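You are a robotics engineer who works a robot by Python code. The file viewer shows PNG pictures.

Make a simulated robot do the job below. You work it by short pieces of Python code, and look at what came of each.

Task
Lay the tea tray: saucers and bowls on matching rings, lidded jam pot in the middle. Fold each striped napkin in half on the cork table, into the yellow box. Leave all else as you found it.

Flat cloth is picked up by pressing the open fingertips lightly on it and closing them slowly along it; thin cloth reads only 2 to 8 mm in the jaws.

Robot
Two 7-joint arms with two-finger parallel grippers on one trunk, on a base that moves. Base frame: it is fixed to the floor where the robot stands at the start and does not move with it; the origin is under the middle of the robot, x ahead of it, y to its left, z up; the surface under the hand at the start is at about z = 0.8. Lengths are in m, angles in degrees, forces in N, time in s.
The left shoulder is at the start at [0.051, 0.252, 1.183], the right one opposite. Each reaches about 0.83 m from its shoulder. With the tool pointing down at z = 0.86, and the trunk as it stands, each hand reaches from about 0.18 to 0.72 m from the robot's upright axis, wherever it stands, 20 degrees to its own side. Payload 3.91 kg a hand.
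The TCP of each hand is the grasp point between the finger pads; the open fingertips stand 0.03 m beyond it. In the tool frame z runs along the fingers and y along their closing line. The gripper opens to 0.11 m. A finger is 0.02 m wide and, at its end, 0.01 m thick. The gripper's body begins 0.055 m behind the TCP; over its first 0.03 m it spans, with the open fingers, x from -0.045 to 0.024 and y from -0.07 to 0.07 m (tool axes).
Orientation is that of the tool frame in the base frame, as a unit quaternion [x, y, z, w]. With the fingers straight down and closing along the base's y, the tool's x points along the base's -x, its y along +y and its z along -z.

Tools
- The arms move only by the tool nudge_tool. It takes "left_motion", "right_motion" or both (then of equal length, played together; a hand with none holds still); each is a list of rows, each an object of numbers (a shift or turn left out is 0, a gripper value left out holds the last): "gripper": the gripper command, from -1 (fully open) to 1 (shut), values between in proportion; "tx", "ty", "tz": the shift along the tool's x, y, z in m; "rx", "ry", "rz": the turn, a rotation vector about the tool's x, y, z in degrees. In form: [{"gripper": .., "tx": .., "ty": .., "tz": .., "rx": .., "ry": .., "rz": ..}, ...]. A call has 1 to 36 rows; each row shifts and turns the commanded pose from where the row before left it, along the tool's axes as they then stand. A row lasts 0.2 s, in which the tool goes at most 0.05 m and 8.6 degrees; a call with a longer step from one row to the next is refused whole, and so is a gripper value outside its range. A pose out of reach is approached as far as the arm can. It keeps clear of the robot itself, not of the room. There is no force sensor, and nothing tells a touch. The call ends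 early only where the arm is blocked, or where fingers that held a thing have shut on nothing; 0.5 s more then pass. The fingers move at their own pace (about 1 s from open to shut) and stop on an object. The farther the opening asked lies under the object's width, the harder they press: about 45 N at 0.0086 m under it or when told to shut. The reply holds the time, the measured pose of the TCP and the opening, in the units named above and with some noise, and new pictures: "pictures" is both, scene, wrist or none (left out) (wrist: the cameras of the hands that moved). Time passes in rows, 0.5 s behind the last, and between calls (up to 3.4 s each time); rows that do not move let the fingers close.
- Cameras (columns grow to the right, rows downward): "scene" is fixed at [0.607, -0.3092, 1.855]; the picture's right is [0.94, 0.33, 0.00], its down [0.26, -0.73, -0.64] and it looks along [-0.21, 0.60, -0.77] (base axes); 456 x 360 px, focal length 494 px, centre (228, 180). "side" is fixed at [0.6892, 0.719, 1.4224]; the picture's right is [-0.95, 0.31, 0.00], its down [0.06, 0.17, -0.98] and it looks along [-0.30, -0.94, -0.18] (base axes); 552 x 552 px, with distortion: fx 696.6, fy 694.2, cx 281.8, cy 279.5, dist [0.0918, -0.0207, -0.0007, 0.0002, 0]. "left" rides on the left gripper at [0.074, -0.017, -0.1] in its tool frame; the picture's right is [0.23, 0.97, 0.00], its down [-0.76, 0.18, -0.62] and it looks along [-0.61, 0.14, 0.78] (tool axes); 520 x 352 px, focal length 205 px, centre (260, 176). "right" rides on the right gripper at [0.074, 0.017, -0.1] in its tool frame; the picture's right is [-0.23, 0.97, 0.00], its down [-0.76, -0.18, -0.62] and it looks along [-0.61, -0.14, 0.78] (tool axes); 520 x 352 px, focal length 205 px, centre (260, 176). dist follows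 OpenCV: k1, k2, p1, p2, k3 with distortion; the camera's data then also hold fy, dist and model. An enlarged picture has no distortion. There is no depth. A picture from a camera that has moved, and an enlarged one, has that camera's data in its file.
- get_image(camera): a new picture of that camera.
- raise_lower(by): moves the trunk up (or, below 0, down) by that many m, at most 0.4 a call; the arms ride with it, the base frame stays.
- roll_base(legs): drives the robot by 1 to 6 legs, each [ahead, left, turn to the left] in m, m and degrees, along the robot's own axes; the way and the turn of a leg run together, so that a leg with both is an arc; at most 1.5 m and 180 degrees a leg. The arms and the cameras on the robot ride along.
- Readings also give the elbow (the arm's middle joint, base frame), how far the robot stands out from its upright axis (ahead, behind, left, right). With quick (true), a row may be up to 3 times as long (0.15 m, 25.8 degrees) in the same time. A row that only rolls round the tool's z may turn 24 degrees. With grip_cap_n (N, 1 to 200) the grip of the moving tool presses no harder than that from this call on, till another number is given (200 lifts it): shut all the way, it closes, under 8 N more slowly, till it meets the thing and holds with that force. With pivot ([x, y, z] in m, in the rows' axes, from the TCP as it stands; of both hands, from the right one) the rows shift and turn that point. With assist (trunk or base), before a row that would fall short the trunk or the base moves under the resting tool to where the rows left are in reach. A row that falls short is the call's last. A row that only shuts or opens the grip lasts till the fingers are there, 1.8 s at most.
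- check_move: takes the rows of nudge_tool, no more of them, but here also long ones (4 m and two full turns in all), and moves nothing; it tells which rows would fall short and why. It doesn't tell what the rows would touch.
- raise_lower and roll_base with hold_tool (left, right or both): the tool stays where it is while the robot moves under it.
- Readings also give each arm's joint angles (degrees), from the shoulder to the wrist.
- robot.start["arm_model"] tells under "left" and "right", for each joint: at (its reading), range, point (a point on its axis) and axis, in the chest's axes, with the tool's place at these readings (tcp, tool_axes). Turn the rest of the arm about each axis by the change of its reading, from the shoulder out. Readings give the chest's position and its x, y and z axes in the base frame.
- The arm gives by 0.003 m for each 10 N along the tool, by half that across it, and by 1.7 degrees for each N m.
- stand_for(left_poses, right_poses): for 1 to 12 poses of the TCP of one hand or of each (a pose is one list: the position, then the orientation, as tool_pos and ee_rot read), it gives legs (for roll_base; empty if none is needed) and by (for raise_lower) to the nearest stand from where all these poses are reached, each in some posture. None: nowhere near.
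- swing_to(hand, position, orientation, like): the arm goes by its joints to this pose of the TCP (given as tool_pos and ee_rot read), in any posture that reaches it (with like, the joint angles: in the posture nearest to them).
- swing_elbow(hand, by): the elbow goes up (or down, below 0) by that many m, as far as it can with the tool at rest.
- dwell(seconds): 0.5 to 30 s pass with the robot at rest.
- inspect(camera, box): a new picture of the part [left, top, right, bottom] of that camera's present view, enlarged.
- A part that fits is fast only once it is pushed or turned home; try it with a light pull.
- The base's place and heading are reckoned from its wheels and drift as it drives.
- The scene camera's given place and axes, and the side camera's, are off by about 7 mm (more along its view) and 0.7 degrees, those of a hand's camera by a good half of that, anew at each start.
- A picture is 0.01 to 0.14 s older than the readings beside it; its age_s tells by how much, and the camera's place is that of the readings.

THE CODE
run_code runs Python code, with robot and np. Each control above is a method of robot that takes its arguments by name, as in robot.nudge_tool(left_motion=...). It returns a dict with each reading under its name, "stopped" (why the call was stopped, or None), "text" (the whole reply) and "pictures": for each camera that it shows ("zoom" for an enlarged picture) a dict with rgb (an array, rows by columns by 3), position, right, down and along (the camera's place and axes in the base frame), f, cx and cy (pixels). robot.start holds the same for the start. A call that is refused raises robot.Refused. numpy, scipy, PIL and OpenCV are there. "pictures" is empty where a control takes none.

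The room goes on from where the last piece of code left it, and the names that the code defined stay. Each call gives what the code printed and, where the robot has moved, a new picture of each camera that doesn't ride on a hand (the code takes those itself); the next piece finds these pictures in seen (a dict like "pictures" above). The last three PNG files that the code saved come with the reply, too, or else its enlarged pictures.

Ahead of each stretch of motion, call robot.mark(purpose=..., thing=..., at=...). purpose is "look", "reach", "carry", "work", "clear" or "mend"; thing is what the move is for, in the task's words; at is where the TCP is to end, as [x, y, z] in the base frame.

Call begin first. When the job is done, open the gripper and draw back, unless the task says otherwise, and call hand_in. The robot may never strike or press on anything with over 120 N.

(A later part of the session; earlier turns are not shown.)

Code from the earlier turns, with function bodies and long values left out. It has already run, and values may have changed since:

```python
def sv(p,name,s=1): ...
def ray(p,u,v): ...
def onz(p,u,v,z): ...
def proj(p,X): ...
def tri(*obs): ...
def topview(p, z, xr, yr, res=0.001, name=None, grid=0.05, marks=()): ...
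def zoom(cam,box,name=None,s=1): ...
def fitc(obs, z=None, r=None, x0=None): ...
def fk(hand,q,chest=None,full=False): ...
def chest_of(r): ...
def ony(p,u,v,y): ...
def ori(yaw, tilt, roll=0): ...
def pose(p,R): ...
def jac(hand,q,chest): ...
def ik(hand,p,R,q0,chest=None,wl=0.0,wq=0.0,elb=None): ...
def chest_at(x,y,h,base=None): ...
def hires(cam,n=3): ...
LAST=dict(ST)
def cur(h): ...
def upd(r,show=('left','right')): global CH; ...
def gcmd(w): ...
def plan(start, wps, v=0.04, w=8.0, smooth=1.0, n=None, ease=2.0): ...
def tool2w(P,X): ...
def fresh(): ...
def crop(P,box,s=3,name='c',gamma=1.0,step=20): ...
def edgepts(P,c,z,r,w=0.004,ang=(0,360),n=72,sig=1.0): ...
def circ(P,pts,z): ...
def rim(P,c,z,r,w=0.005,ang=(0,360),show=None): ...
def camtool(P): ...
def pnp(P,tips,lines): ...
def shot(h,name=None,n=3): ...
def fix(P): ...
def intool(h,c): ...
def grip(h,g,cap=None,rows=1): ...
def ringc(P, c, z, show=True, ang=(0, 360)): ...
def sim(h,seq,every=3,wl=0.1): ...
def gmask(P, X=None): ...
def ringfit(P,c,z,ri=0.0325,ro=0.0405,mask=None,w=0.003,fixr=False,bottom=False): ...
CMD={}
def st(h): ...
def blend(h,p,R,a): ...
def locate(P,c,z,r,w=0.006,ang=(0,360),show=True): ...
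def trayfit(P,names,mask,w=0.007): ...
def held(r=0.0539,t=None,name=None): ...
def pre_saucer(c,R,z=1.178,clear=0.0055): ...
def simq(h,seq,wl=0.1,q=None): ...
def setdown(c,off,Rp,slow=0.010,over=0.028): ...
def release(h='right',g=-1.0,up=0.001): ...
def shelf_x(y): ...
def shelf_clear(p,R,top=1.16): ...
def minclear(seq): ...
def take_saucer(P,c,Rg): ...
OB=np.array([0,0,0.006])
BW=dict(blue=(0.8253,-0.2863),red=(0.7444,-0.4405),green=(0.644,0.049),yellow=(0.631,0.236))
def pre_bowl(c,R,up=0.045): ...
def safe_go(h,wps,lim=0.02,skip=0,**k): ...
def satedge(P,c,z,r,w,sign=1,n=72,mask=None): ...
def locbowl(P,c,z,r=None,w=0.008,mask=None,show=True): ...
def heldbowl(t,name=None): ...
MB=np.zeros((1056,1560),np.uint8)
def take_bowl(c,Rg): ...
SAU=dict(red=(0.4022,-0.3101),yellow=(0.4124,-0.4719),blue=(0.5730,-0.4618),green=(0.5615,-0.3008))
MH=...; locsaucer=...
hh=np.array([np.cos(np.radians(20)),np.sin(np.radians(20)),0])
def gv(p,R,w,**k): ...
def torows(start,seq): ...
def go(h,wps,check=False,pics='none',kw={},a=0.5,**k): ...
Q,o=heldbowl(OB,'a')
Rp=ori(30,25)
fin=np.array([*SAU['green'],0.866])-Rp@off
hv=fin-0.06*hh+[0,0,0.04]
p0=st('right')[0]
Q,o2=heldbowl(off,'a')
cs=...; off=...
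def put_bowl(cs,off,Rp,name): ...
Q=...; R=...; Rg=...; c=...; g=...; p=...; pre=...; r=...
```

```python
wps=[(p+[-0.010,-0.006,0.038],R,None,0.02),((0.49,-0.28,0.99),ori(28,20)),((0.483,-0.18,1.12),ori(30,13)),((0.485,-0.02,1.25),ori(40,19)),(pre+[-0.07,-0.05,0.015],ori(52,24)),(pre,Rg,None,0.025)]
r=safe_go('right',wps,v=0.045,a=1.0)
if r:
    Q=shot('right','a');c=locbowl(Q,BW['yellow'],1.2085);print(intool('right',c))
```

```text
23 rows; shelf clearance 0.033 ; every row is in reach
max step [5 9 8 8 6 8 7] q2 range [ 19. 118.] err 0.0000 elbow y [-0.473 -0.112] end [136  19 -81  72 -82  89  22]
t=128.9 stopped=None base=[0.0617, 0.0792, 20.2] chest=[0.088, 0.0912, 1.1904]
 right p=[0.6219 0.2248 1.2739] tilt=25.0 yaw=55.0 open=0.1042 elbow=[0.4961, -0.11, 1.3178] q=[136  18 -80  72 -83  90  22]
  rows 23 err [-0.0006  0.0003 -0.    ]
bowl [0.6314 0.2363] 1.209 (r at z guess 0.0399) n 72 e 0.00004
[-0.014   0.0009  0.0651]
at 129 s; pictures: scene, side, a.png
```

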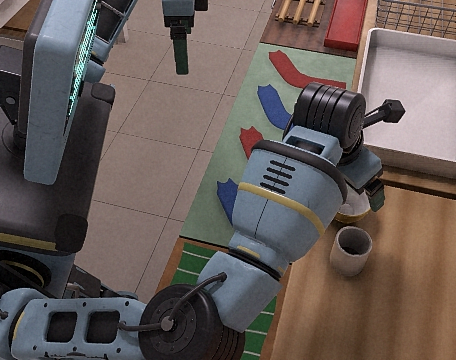

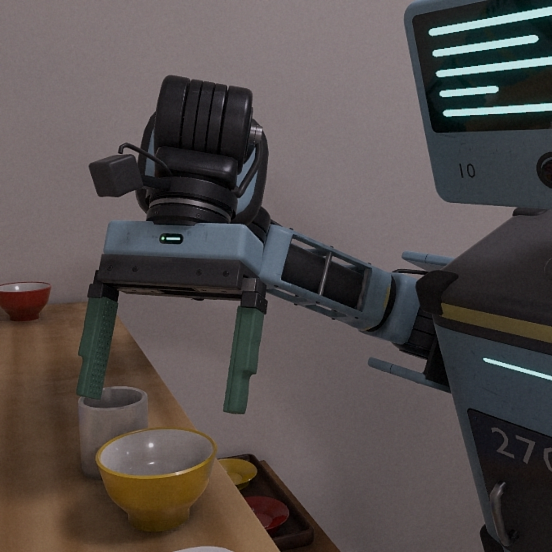

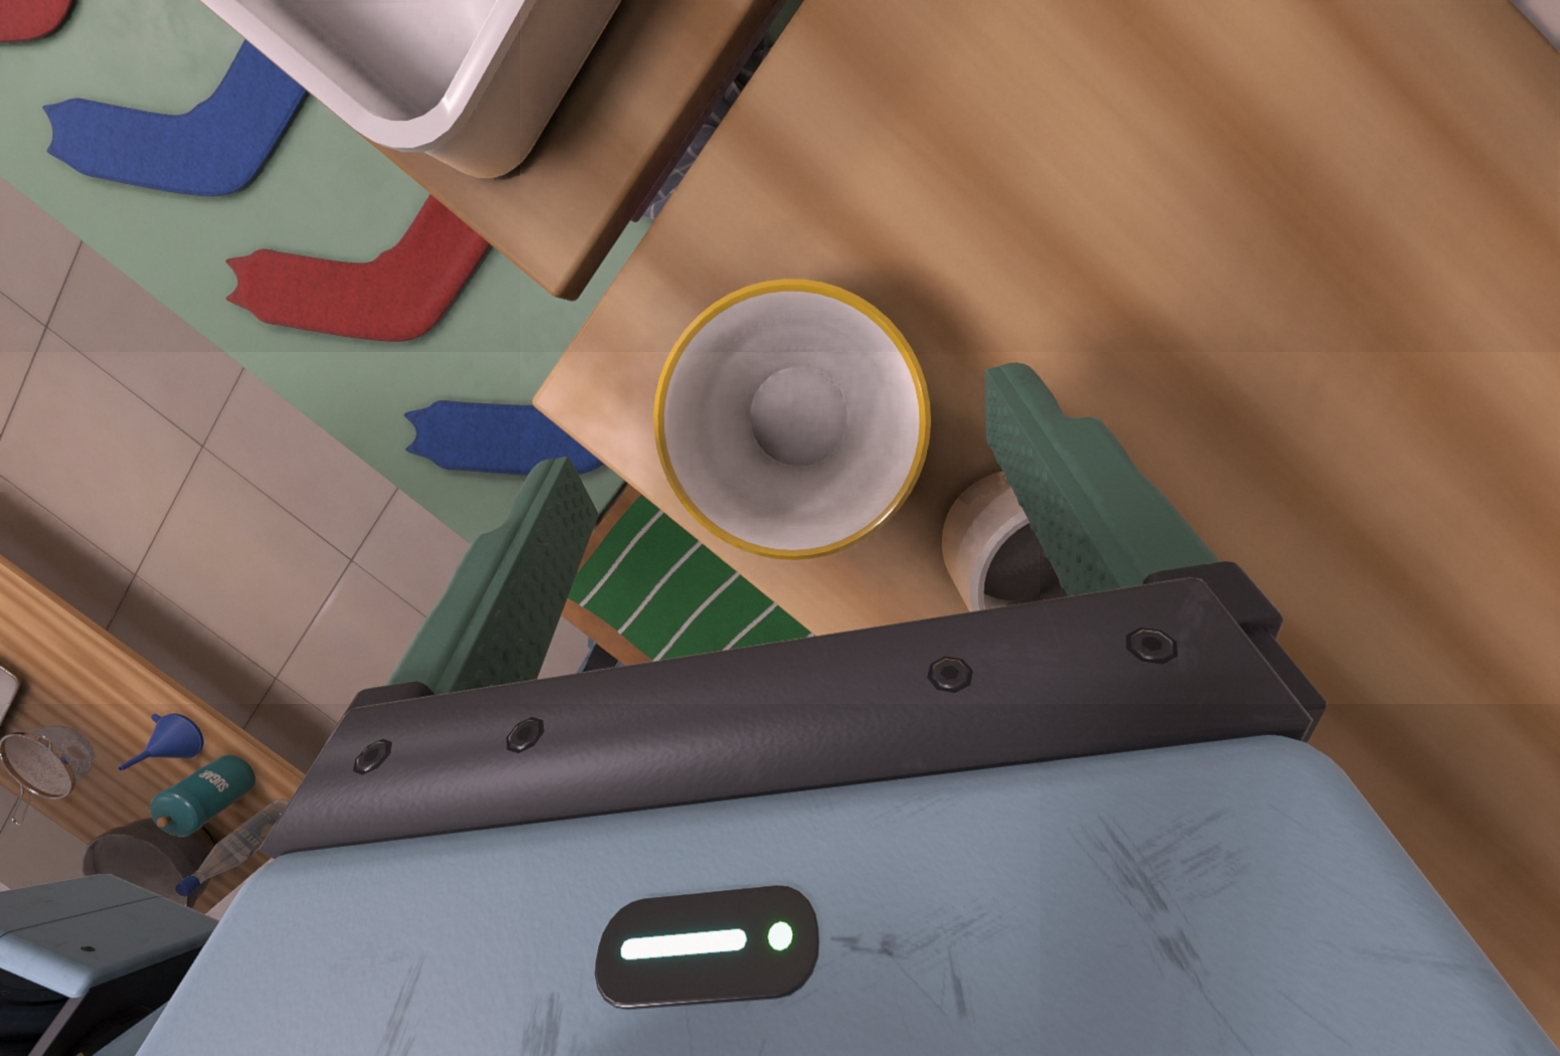

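```python
POT=np.array([0.6543,0.142])
def potclear(seq,w,rb=0.043):
    F=np.array([[x,s*y,z] for x in(-0.01,0.01) for s in(-1,1) for y,z in((w/2,0.034),(w/2+0.01,0.034),(w/2+0.015,0.01),(w/2+0.015,-0.01),(w/2,-0.01))])
    m=1
    for p,R,g in seq:
        X=p+F@R.T;X=X[X[:,2]<1.225]
        if len(X): m=min(m,np.hypot(*(X[:,:2]-POT).T).min()-0.028)
        if rb and p[2]<1.28: m=min(m,np.hypot(*(p[:2]-POT))-0.028-rb)
    return round(m,4)
CMD['right']=cur('right');g,h,pre=pre_bowl(c,Rg)
wps=[(g+[0,0,0.035],Rg,gcmd(0.099),0.016),(g,Rg,None,0.014)]
print(potclear(plan(st('right'),wps,ease=1.6),0.10,0))
go('right',wps,ease=1.6)
grip('right',1.0,cap=35);Q,off=heldbowl(OB,'b')
p0=st('right')[0];z=p0[2]+0.012
wps=[(p0+[0.004,0.002,0.012],Rg,None,0.008),((0.73,0.24,z),ori(48,25)),((0.768,0.19,z),ori(42,25)),((0.765,0.11,z),ori(34,25)),((0.70,-0.06,z),ori(18,25)),((0.635,-0.25,z),ori(0,25))]
seq=plan(st('right'),wps,v=0.034);pc=potclear(seq,0.084);print('pot clearance',pc)
Rp=ori(-28,25);hh=np.array([np.cos(np.radians(-45)),np.sin(np.radians(-45)),0]);fin=np.array([*SAU['yellow'],0.866])-Rp@off
if abs(LAST['right_opening']-0.084)<0.003 and np.linalg.norm(off-OB)<0.003 and pc>0.012:
    robot.mark(purpose='carry',thing='yellow bowl',at=[float(x) for x in fin])
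    r=safe_go('right',wps,lim=0.015,v=0.034)
    Q,o2=heldbowl(off,'a')
```

```text
0.0209
t=130.4 stopped=None base=[0.0617, 0.0792, 20.2] chest=[0.0881, 0.0913, 1.1904]
 right p=[0.63   0.2346 1.2133] tilt=25.3 yaw=54.9 open=0.1003 elbow=[0.5091, -0.1151, 1.2879] q=[130  20 -82  78 -87  84  25]
  rows 6 err [ 0.0001  0.0004 -0.0011]
t=131.4 stopped=None base=[0.0617, 0.0792, 20.2] chest=[0.0881, 0.0914, 1.1904]
 right p=[0.6301 0.2346 1.2132] tilt=25.3 yaw=54.9 open=0.0845 elbow=[0.5091, -0.1151, 1.2879] q=[130  20 -82  78 -87  84  25]
bowl [0.6313 0.2367] 1.2087 (r at z guess 0.0401) n 55 e 0.00004
held in tool [ 0.0003 -0.0002  0.0051]
pot clearance 0.0232
22 rows; shelf clearance 0.02 ; every row is in reach
max step [ 1  6  2 12  1  2  5] q2 range [ 9. 82.] err 0.0000 elbow y [-0.421 -0.053] end [137  82 -79 105 -94 106  41]
t=136.2 stopped=None base=[0.0617, 0.0792, 20.2] chest=[0.0879, 0.0912, 1.1916]
 right p=[ 0.6354 -0.2501  1.2261] tilt=25.0 yaw=-0.0 open=0.0845 elbow=[0.366, -0.4209, 1.2249] q=[140  82 -83 106 -94 105  41]
  rows 22 err [ 0.0004 -0.0001  0.0002]
bowl [ 0.6378 -0.2499] 1.2215 (r at z guess 0.0398) n 55 e 0.00004
held in tool [ 0.0002 -0.0002  0.0052]
at 136 s; pictures: scene, side, b.png, a.png
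```

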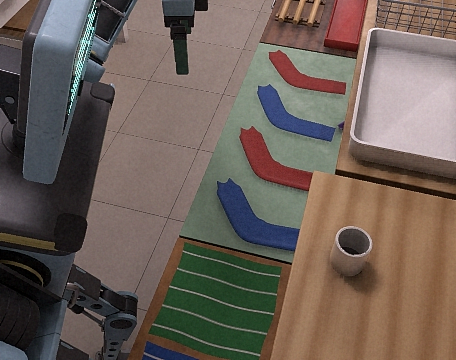

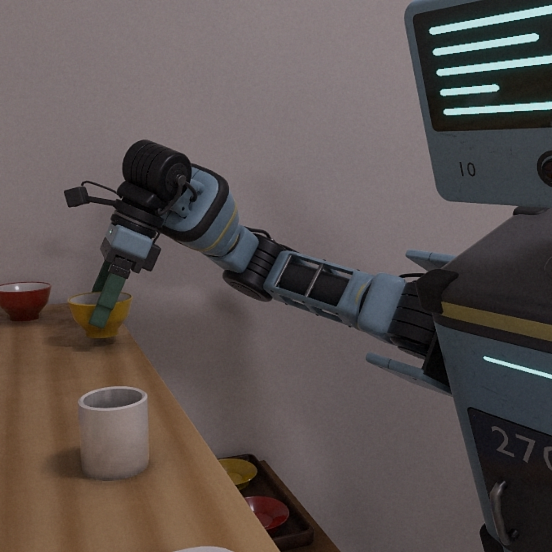

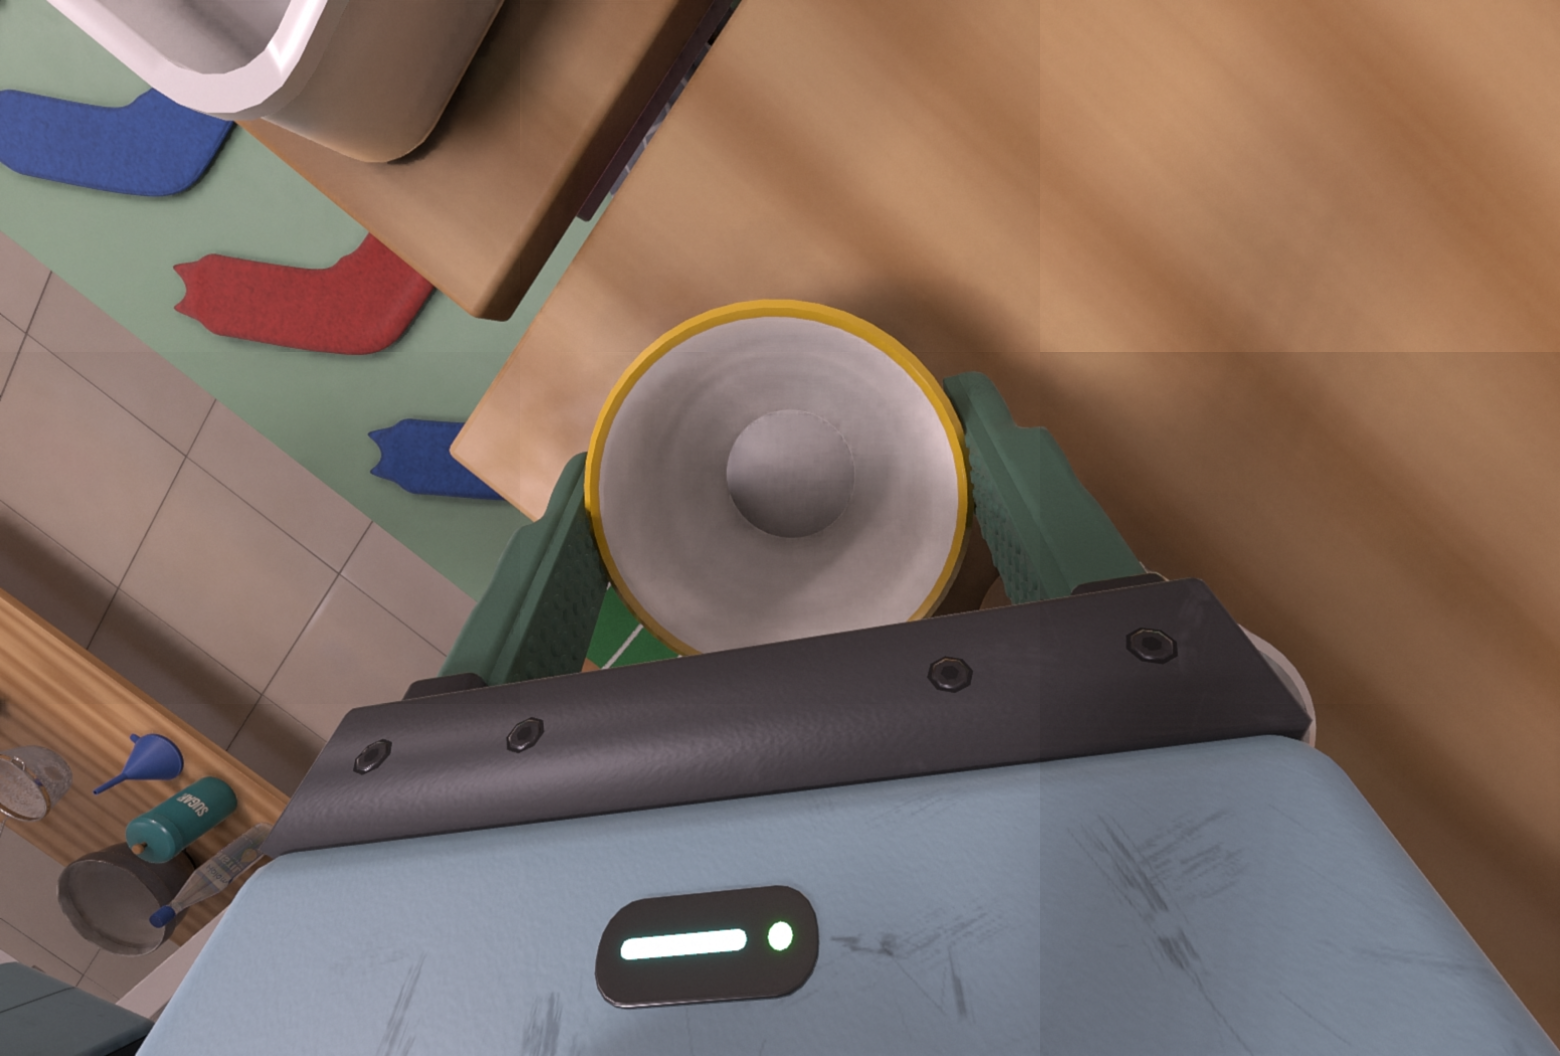

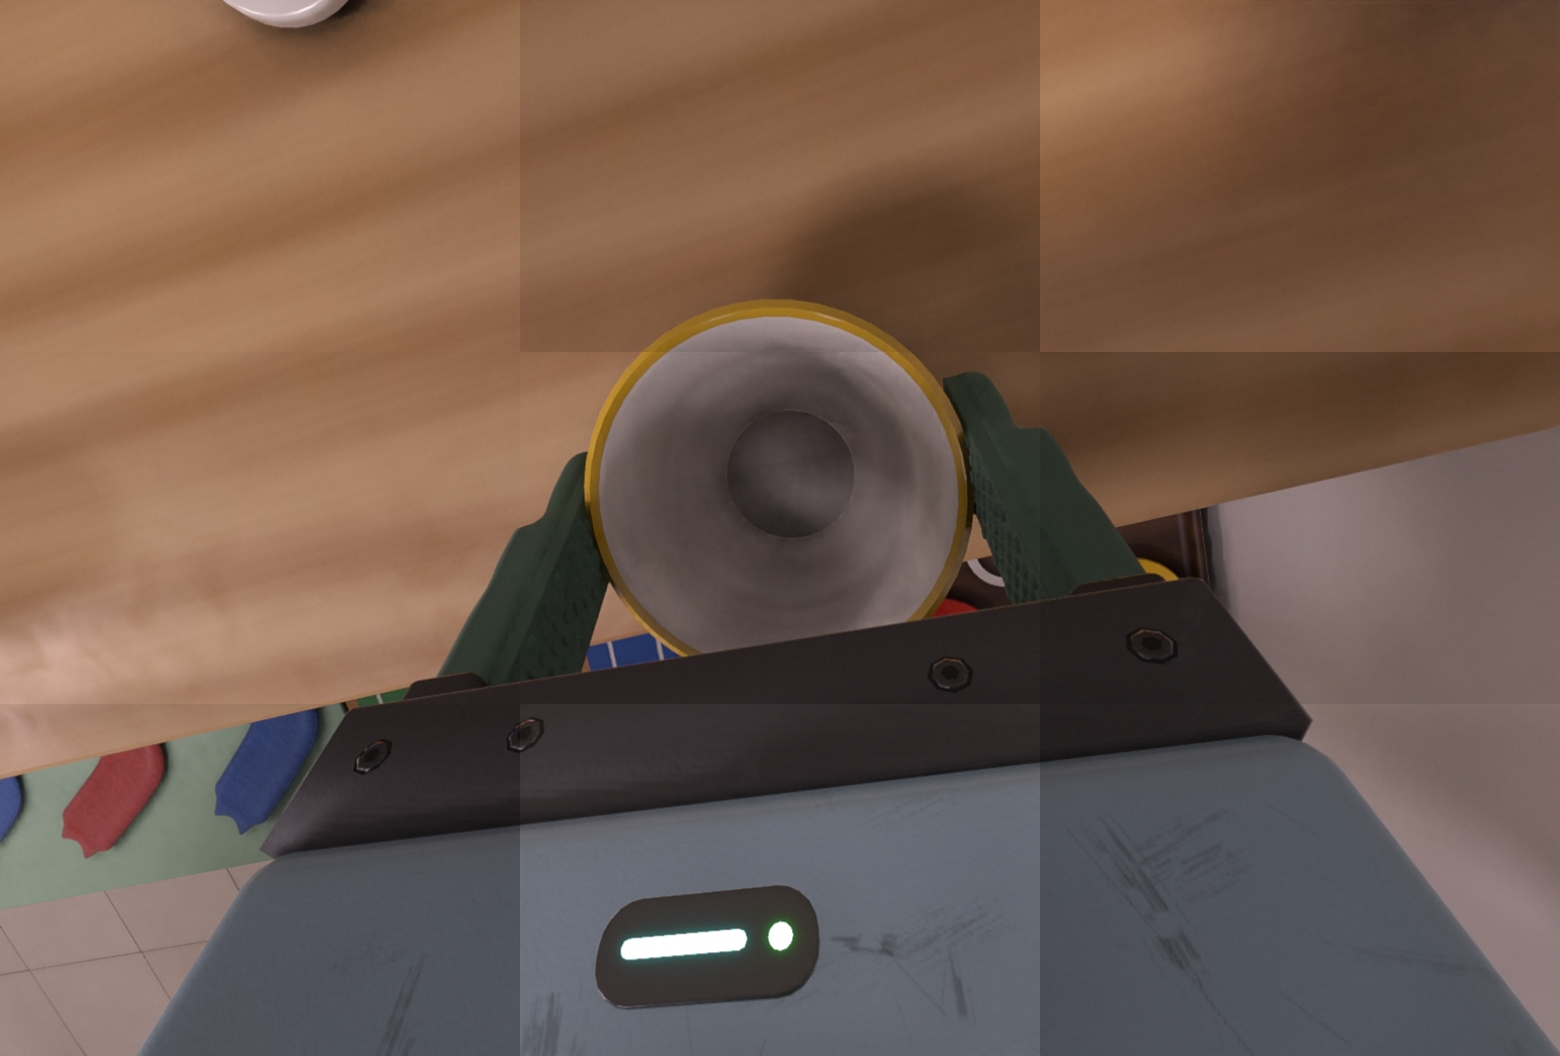

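```python
hv=fin+[-0.008,0.05,0.045]
r=safe_go('right',[((0.51,-0.34,1.228),ori(-12,25)),((0.45,-0.41,1.05),ori(-22,25)),(hv,Rp)],v=0.036,ease=3)
if r and not r['stopped']:
    Q,off=heldbowl(off,'a');cs=locsaucer(Q,SAU['yellow'],MH);locbowl(Q,SAU['blue'],0.866,mask=MH);locbowl(Q,SAU['green'],0.866,mask=MH)
```

```text
17 rows; shelf clearance 0.031 ; every row is in reach
max step [5 7 7 4 6 7 4] q2 range [ 82. 141.] err 0.0000 elbow y [-0.473 -0.422] end [ 104  140 -110  136 -126   53   57]
t=140.4 stopped=None base=[0.0617, 0.0792, 20.2] chest=[0.0878, 0.091, 1.1915]
 right p=[ 0.4015 -0.4205  0.9161] tilt=25.0 yaw=-28.1 open=0.0845 elbow=[0.041, -0.4371, 1.1798] q=[ 110  142 -111  136 -126   57   53]
  rows 17 err [-0.0007  0.0005  0.0006]
bowl [ 0.4038 -0.4213] 0.9116 (r at z guess 0.0398) n 55 e 0.00005
held in tool [ 0.0003 -0.0003  0.0051]
saucer [ 0.4113 -0.4719] 0.831 n 34 e 0.00005
Traceback (most recent call last):
  File "code64", line 5, in <module>
    Q,off=heldbowl(off,'a');cs=locsaucer(Q,SAU['yellow'],MH);locbowl(Q,SAU['blue'],0.866,mask=MH);locbowl(Q,SAU['green'],0.866,mask=MH)
                                                             ~~~~~~~^^^^^^^^^^^^^^^^^^^^^^^^^^^^^
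  File "code51", line 15, in locbowl
    pts=satedge(P,c,z,rr,ww,mask=mask);q,ok,e=circ(P,pts,z);c,rr=q[:2],q[2]
                                              ~~~~^^^^^^^^^
  File "code13", line 25, in circ
    X=np.array([onz(P,u,v,z) for u,v in pts])[:,:2]
      ~~~~~~~~~~~~~~~~~~~~~~~~~~~~~~~~~~~~~~~^^^^^^
IndexError: too many indices for array: array is 1-dimensional, but 2 were indexed
at 140 s; pictures: scene, side, a.png
```

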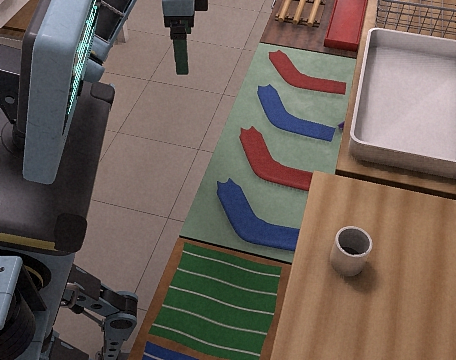

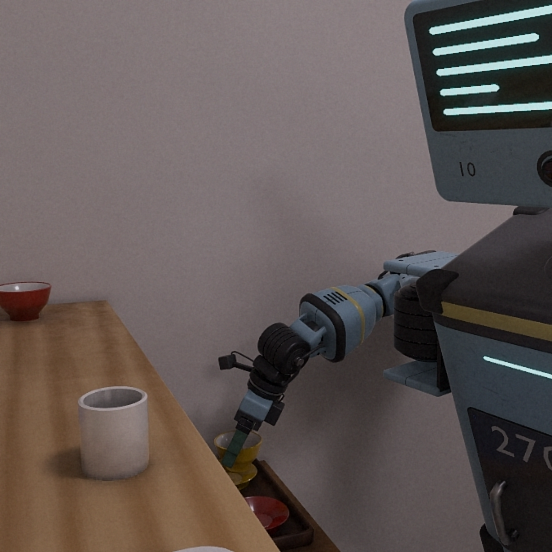

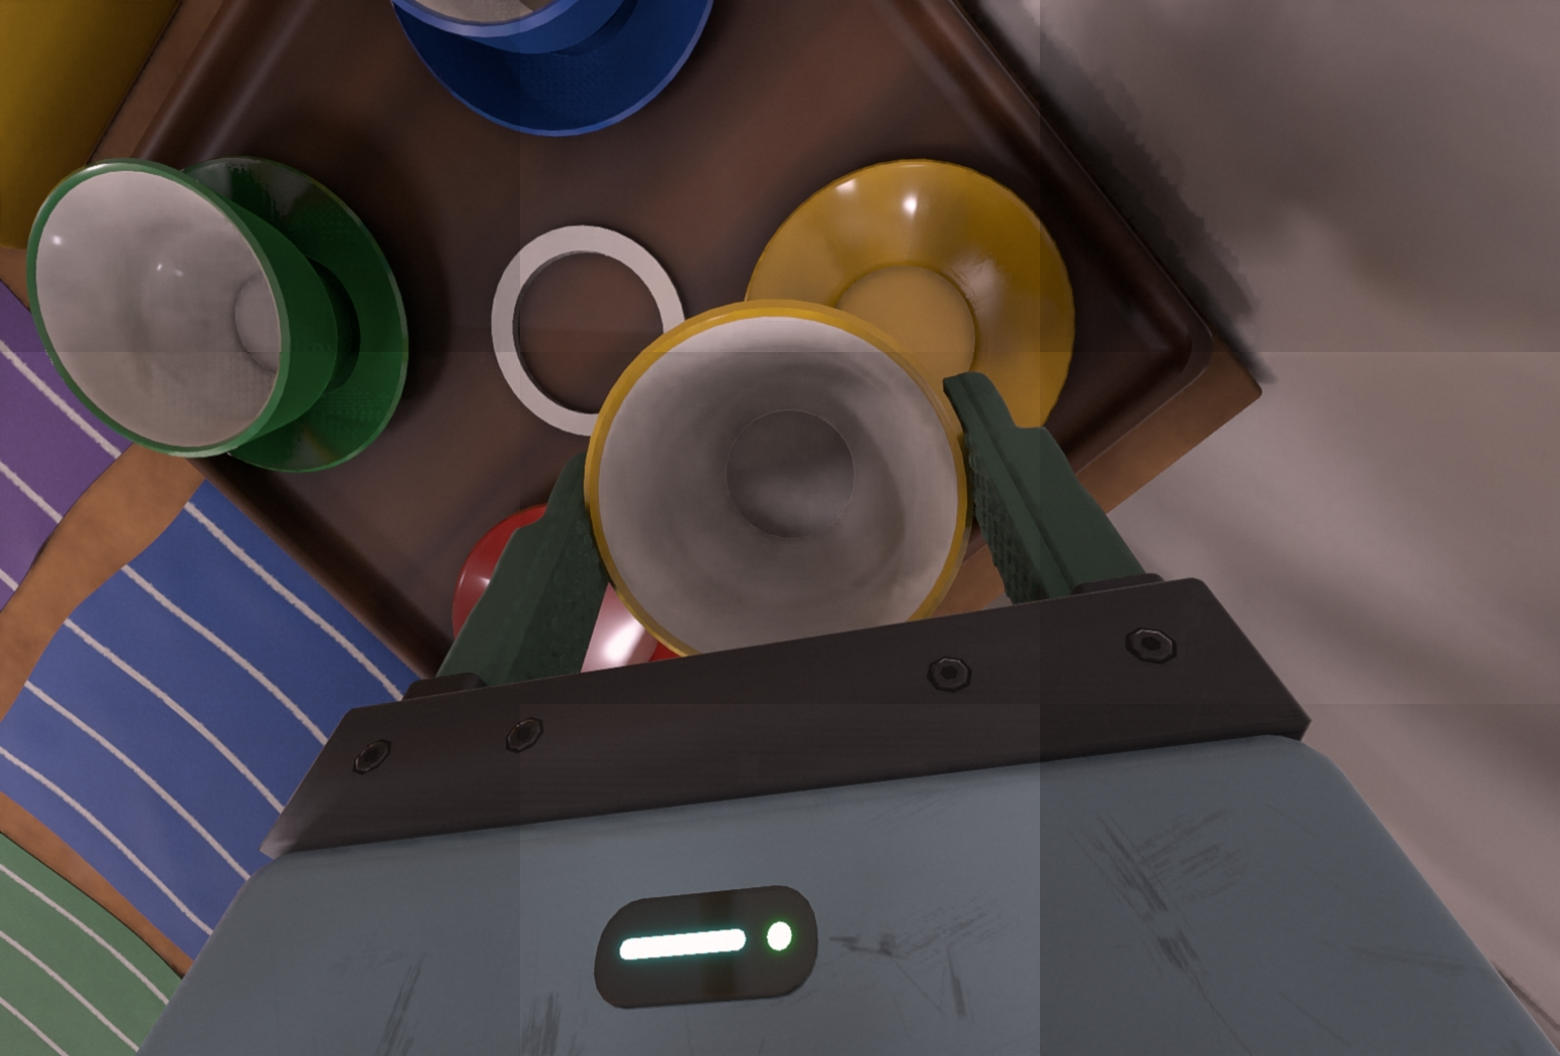

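```python
if put_bowl([0.4115,-0.4719],off,Rp,'yellow bowl'):
    p,R=st('right')[:2]
    Rg=ori(-18,25);g,h,pre=pre_bowl([0.7437,-0.4432,1.2085],Rg,up=0.05)
    robot.mark(purpose='reach',thing='red bowl',at=[float(x) for x in g])
    wps=[(p+[-0.005,0.003,0.04],R,None,0.02),((0.45,-0.44,1.07),ori(-24,24)),((0.51,-0.42,1.26),ori(-20,25)),(pre+[-0.06,0.01,0.012],Rg),(pre,Rg,None,0.025)]
    r=safe_go('right',wps,v=0.045,a=1.0)
    if r:
        Q=shot('right','a');c=locbowl(Q,(0.7437,-0.4432),1.2085);print(intool('right',c))
```

```text
t=142.1 stopped=None base=[0.0617, 0.0792, 20.2] chest=[0.0881, 0.0912, 1.1907]
 right p=[ 0.4098 -0.4712  0.8699] tilt=25.0 yaw=-28.1 open=0.0845 elbow=[0.0651, -0.4479, 1.1839] q=[ 108  137 -117  123 -126   45   49]
  rows 7 err [ 0.0006 -0.0001 -0.0001]
t=142.7 stopped=None base=[0.0617, 0.0792, 20.2] chest=[0.088, 0.0912, 1.1907]
 right p=[ 0.4099 -0.4712  0.8699] tilt=25.0 yaw=-28.1 open=0.1037 elbow=[0.0651, -0.4479, 1.1839] q=[ 108  137 -117  123 -126   45   49]
  rows 1 err [ 0.0007 -0.0001 -0.0001]
bowl [ 0.4119 -0.4718] 0.8652 (r at z guess 0.0396) n 55 e 0.00005
19 rows; shelf clearance 0.066 ; every row is in reach
max step [15  4 10 10  8  7  4] q2 range [119. 140.] err 0.0000 elbow y [-0.45  -0.372] end [  7 123  11  56 -66  78  15]
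t=146.9 stopped=None base=[0.0617, 0.0792, 20.2] chest=[0.0879, 0.0911, 1.191]
 right p=[ 0.7316 -0.4379  1.2627] tilt=24.8 yaw=-17.9 open=0.1037 elbow=[0.3621, -0.375, 1.3472] q=[  5 121  16  55 -70  80  16]
  rows 19 err [ 0.0017  0.0008 -0.0012]
bowl [ 0.7454 -0.4376] 1.2101 (r at z guess 0.0402) n 72 e 0.00004
[-0.0102 -0.0045  0.0532]
at 147 s; pictures: scene, side, b.png, a.png
```

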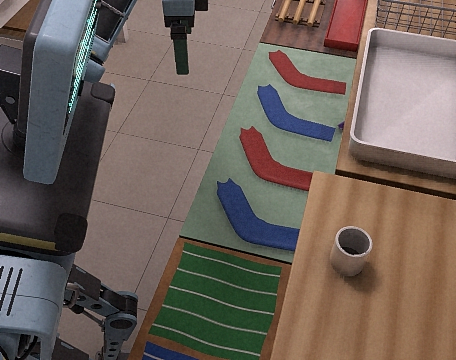

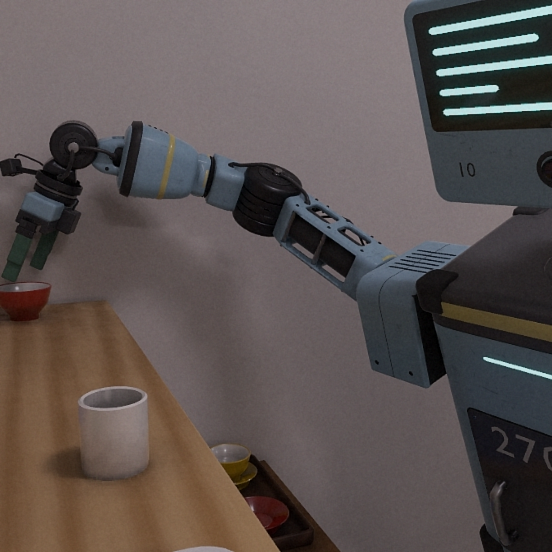

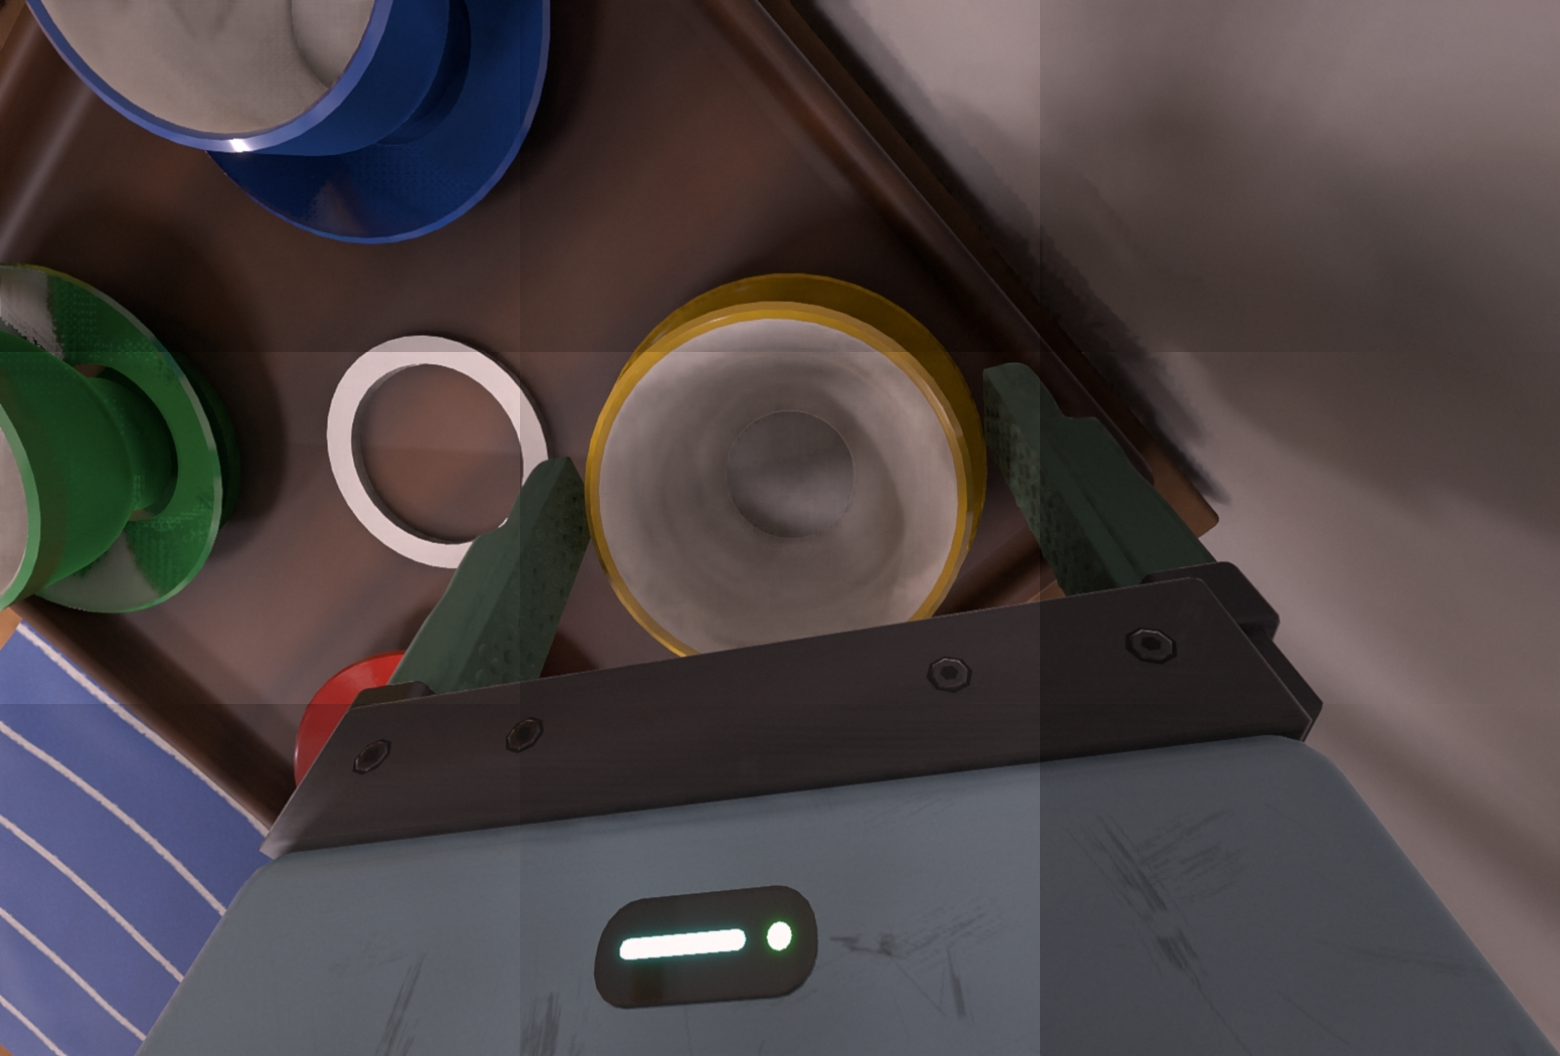

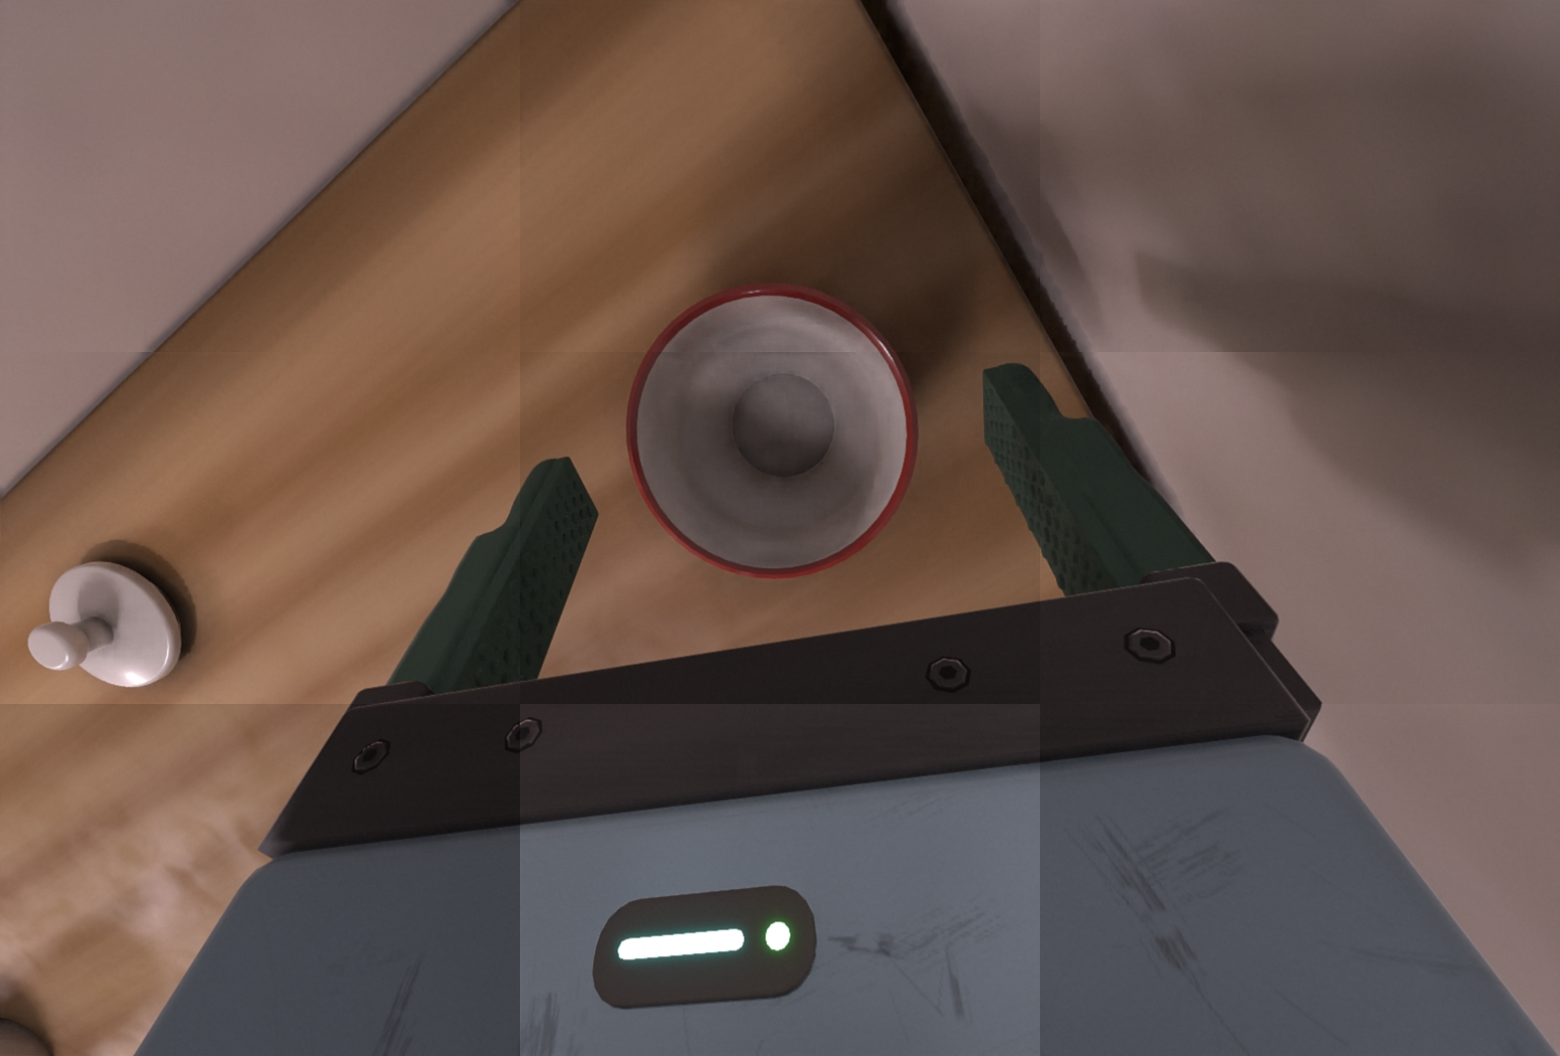

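```python
def take_bowl(c,Rg):
    CMD['right']=cur('right');g,h,pre=pre_bowl(c,Rg)
    go('right',[(g+[0,0,0.03],Rg,None,0.016),(g,Rg,gcmd(0.10),0.014)],ease=1.6)
    grip('right',1.0,cap=35)
    return heldbowl(OB,'b')
Q,off=take_bowl(c,Rg)
Rp=ori(38,25);fin=np.array([*SAU['red'],0.866])-Rp@off;hv=fin+[0.002,-0.012,0.045]
p0=st('right')[0];z=p0[2]+0.012
if abs(LAST['right_opening']-0.084)<0.003 and np.linalg.norm(off-OB)<0.003:
    robot.mark(purpose='carry',thing='red bowl',at=[float(x) for x in fin])
    r=safe_go('right',[(p0+[-0.003,0.001,0.012],Rg,None,0.008),((0.645,-0.39,z),ori(-5,25))],lim=0.015,v=0.026)
    Q,o2=heldbowl(off,'a')
    if r and not r['stopped'] and np.linalg.norm(o2-off)<0.001:
        r=safe_go('right',[((0.51,-0.36,1.23),ori(12,25)),((0.445,-0.35,1.06),ori(30,25)),(hv,Rp)],v=0.036,ease=3)
        if r and not r['stopped']:
            Q,off=heldbowl(off,'a');got=trayfit(Q,['white'],MH)
```

```text
t=148.4 stopped=None base=[0.0617, 0.0792, 20.2] chest=[0.0879, 0.0911, 1.191]
 right p=[ 0.7429 -0.4369  1.216 ] tilt=25.2 yaw=-18.0 open=0.1006 elbow=[0.364, -0.3849, 1.3311] q=[  4 118  14  60 -72  74  19]
  rows 6 err [-0.0001 -0.0001  0.0005]
t=149.5 stopped=None base=[0.0617, 0.0792, 20.2] chest=[0.0878, 0.0912, 1.191]
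 right p=[ 0.7429 -0.4372  1.2161] tilt=25.0 yaw=-18.0 open=0.0845 elbow=[0.3652, -0.3849, 1.3301] q=[  4 118  14  60 -72  75  18]
bowl [ 0.7451 -0.4374] 1.2107 (r at z guess 0.0398) n 52 e 0.00004
held in tool [-0.0004 -0.0005  0.0058]
8 rows; shelf clearance 0.022 ; every row is in reach
max step [10  3  7  8  3  2  1] q2 range [112. 118.] err 0.0000 elbow y [-0.437 -0.384] end [ 46 113 -10  90 -77  82  21]
t=151.5 stopped=None base=[0.0617, 0.0792, 20.2] chest=[0.0881, 0.0911, 1.1906]
 right p=[ 0.6444 -0.3901  1.2272] tilt=25.1 yaw=-4.9 open=0.0845 elbow=[0.288, -0.446, 1.275] q=[ 50 106  -6  90 -84  89  22]
  rows 8 err [-0.0006 -0.0001 -0.0006]
bowl [ 0.6465 -0.3898] 1.2218 (r at z guess 0.0398) n 53 e 0.00001
held in tool [-0.0004 -0.0004  0.0058]
17 rows; shelf clearance 0.032 ; every row is in reach
max step [9 5 9 6 5 6 5] q2 range [106. 139.] err 0.0000 elbow y [-0.455 -0.444] end [  95  136 -106  137  -92   38  -22]
t=155.4 stopped=None base=[0.0617, 0.0792, 20.2] chest=[0.0882, 0.0914, 1.1894]
 right p=[ 0.4027 -0.3236  0.9174] tilt=24.8 yaw=37.9 open=0.0845 elbow=[0.061, -0.445, 1.1989] q=[ 105  138 -109  137  -94   47  -23]
  rows 17 err [-0.0002  0.0002  0.001 ]
bowl [ 0.404 -0.322] 0.912 (r at z guess 0.0398) n 56 e 0.00001
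held in tool [-0.0004 -0.0004  0.0057]
white [ 0.4866 -0.3869  0.029   0.0374] 75 4e-05 d [-0.0004  0.0011]
at 155 s; pictures: scene, side, b.png, a.png
```

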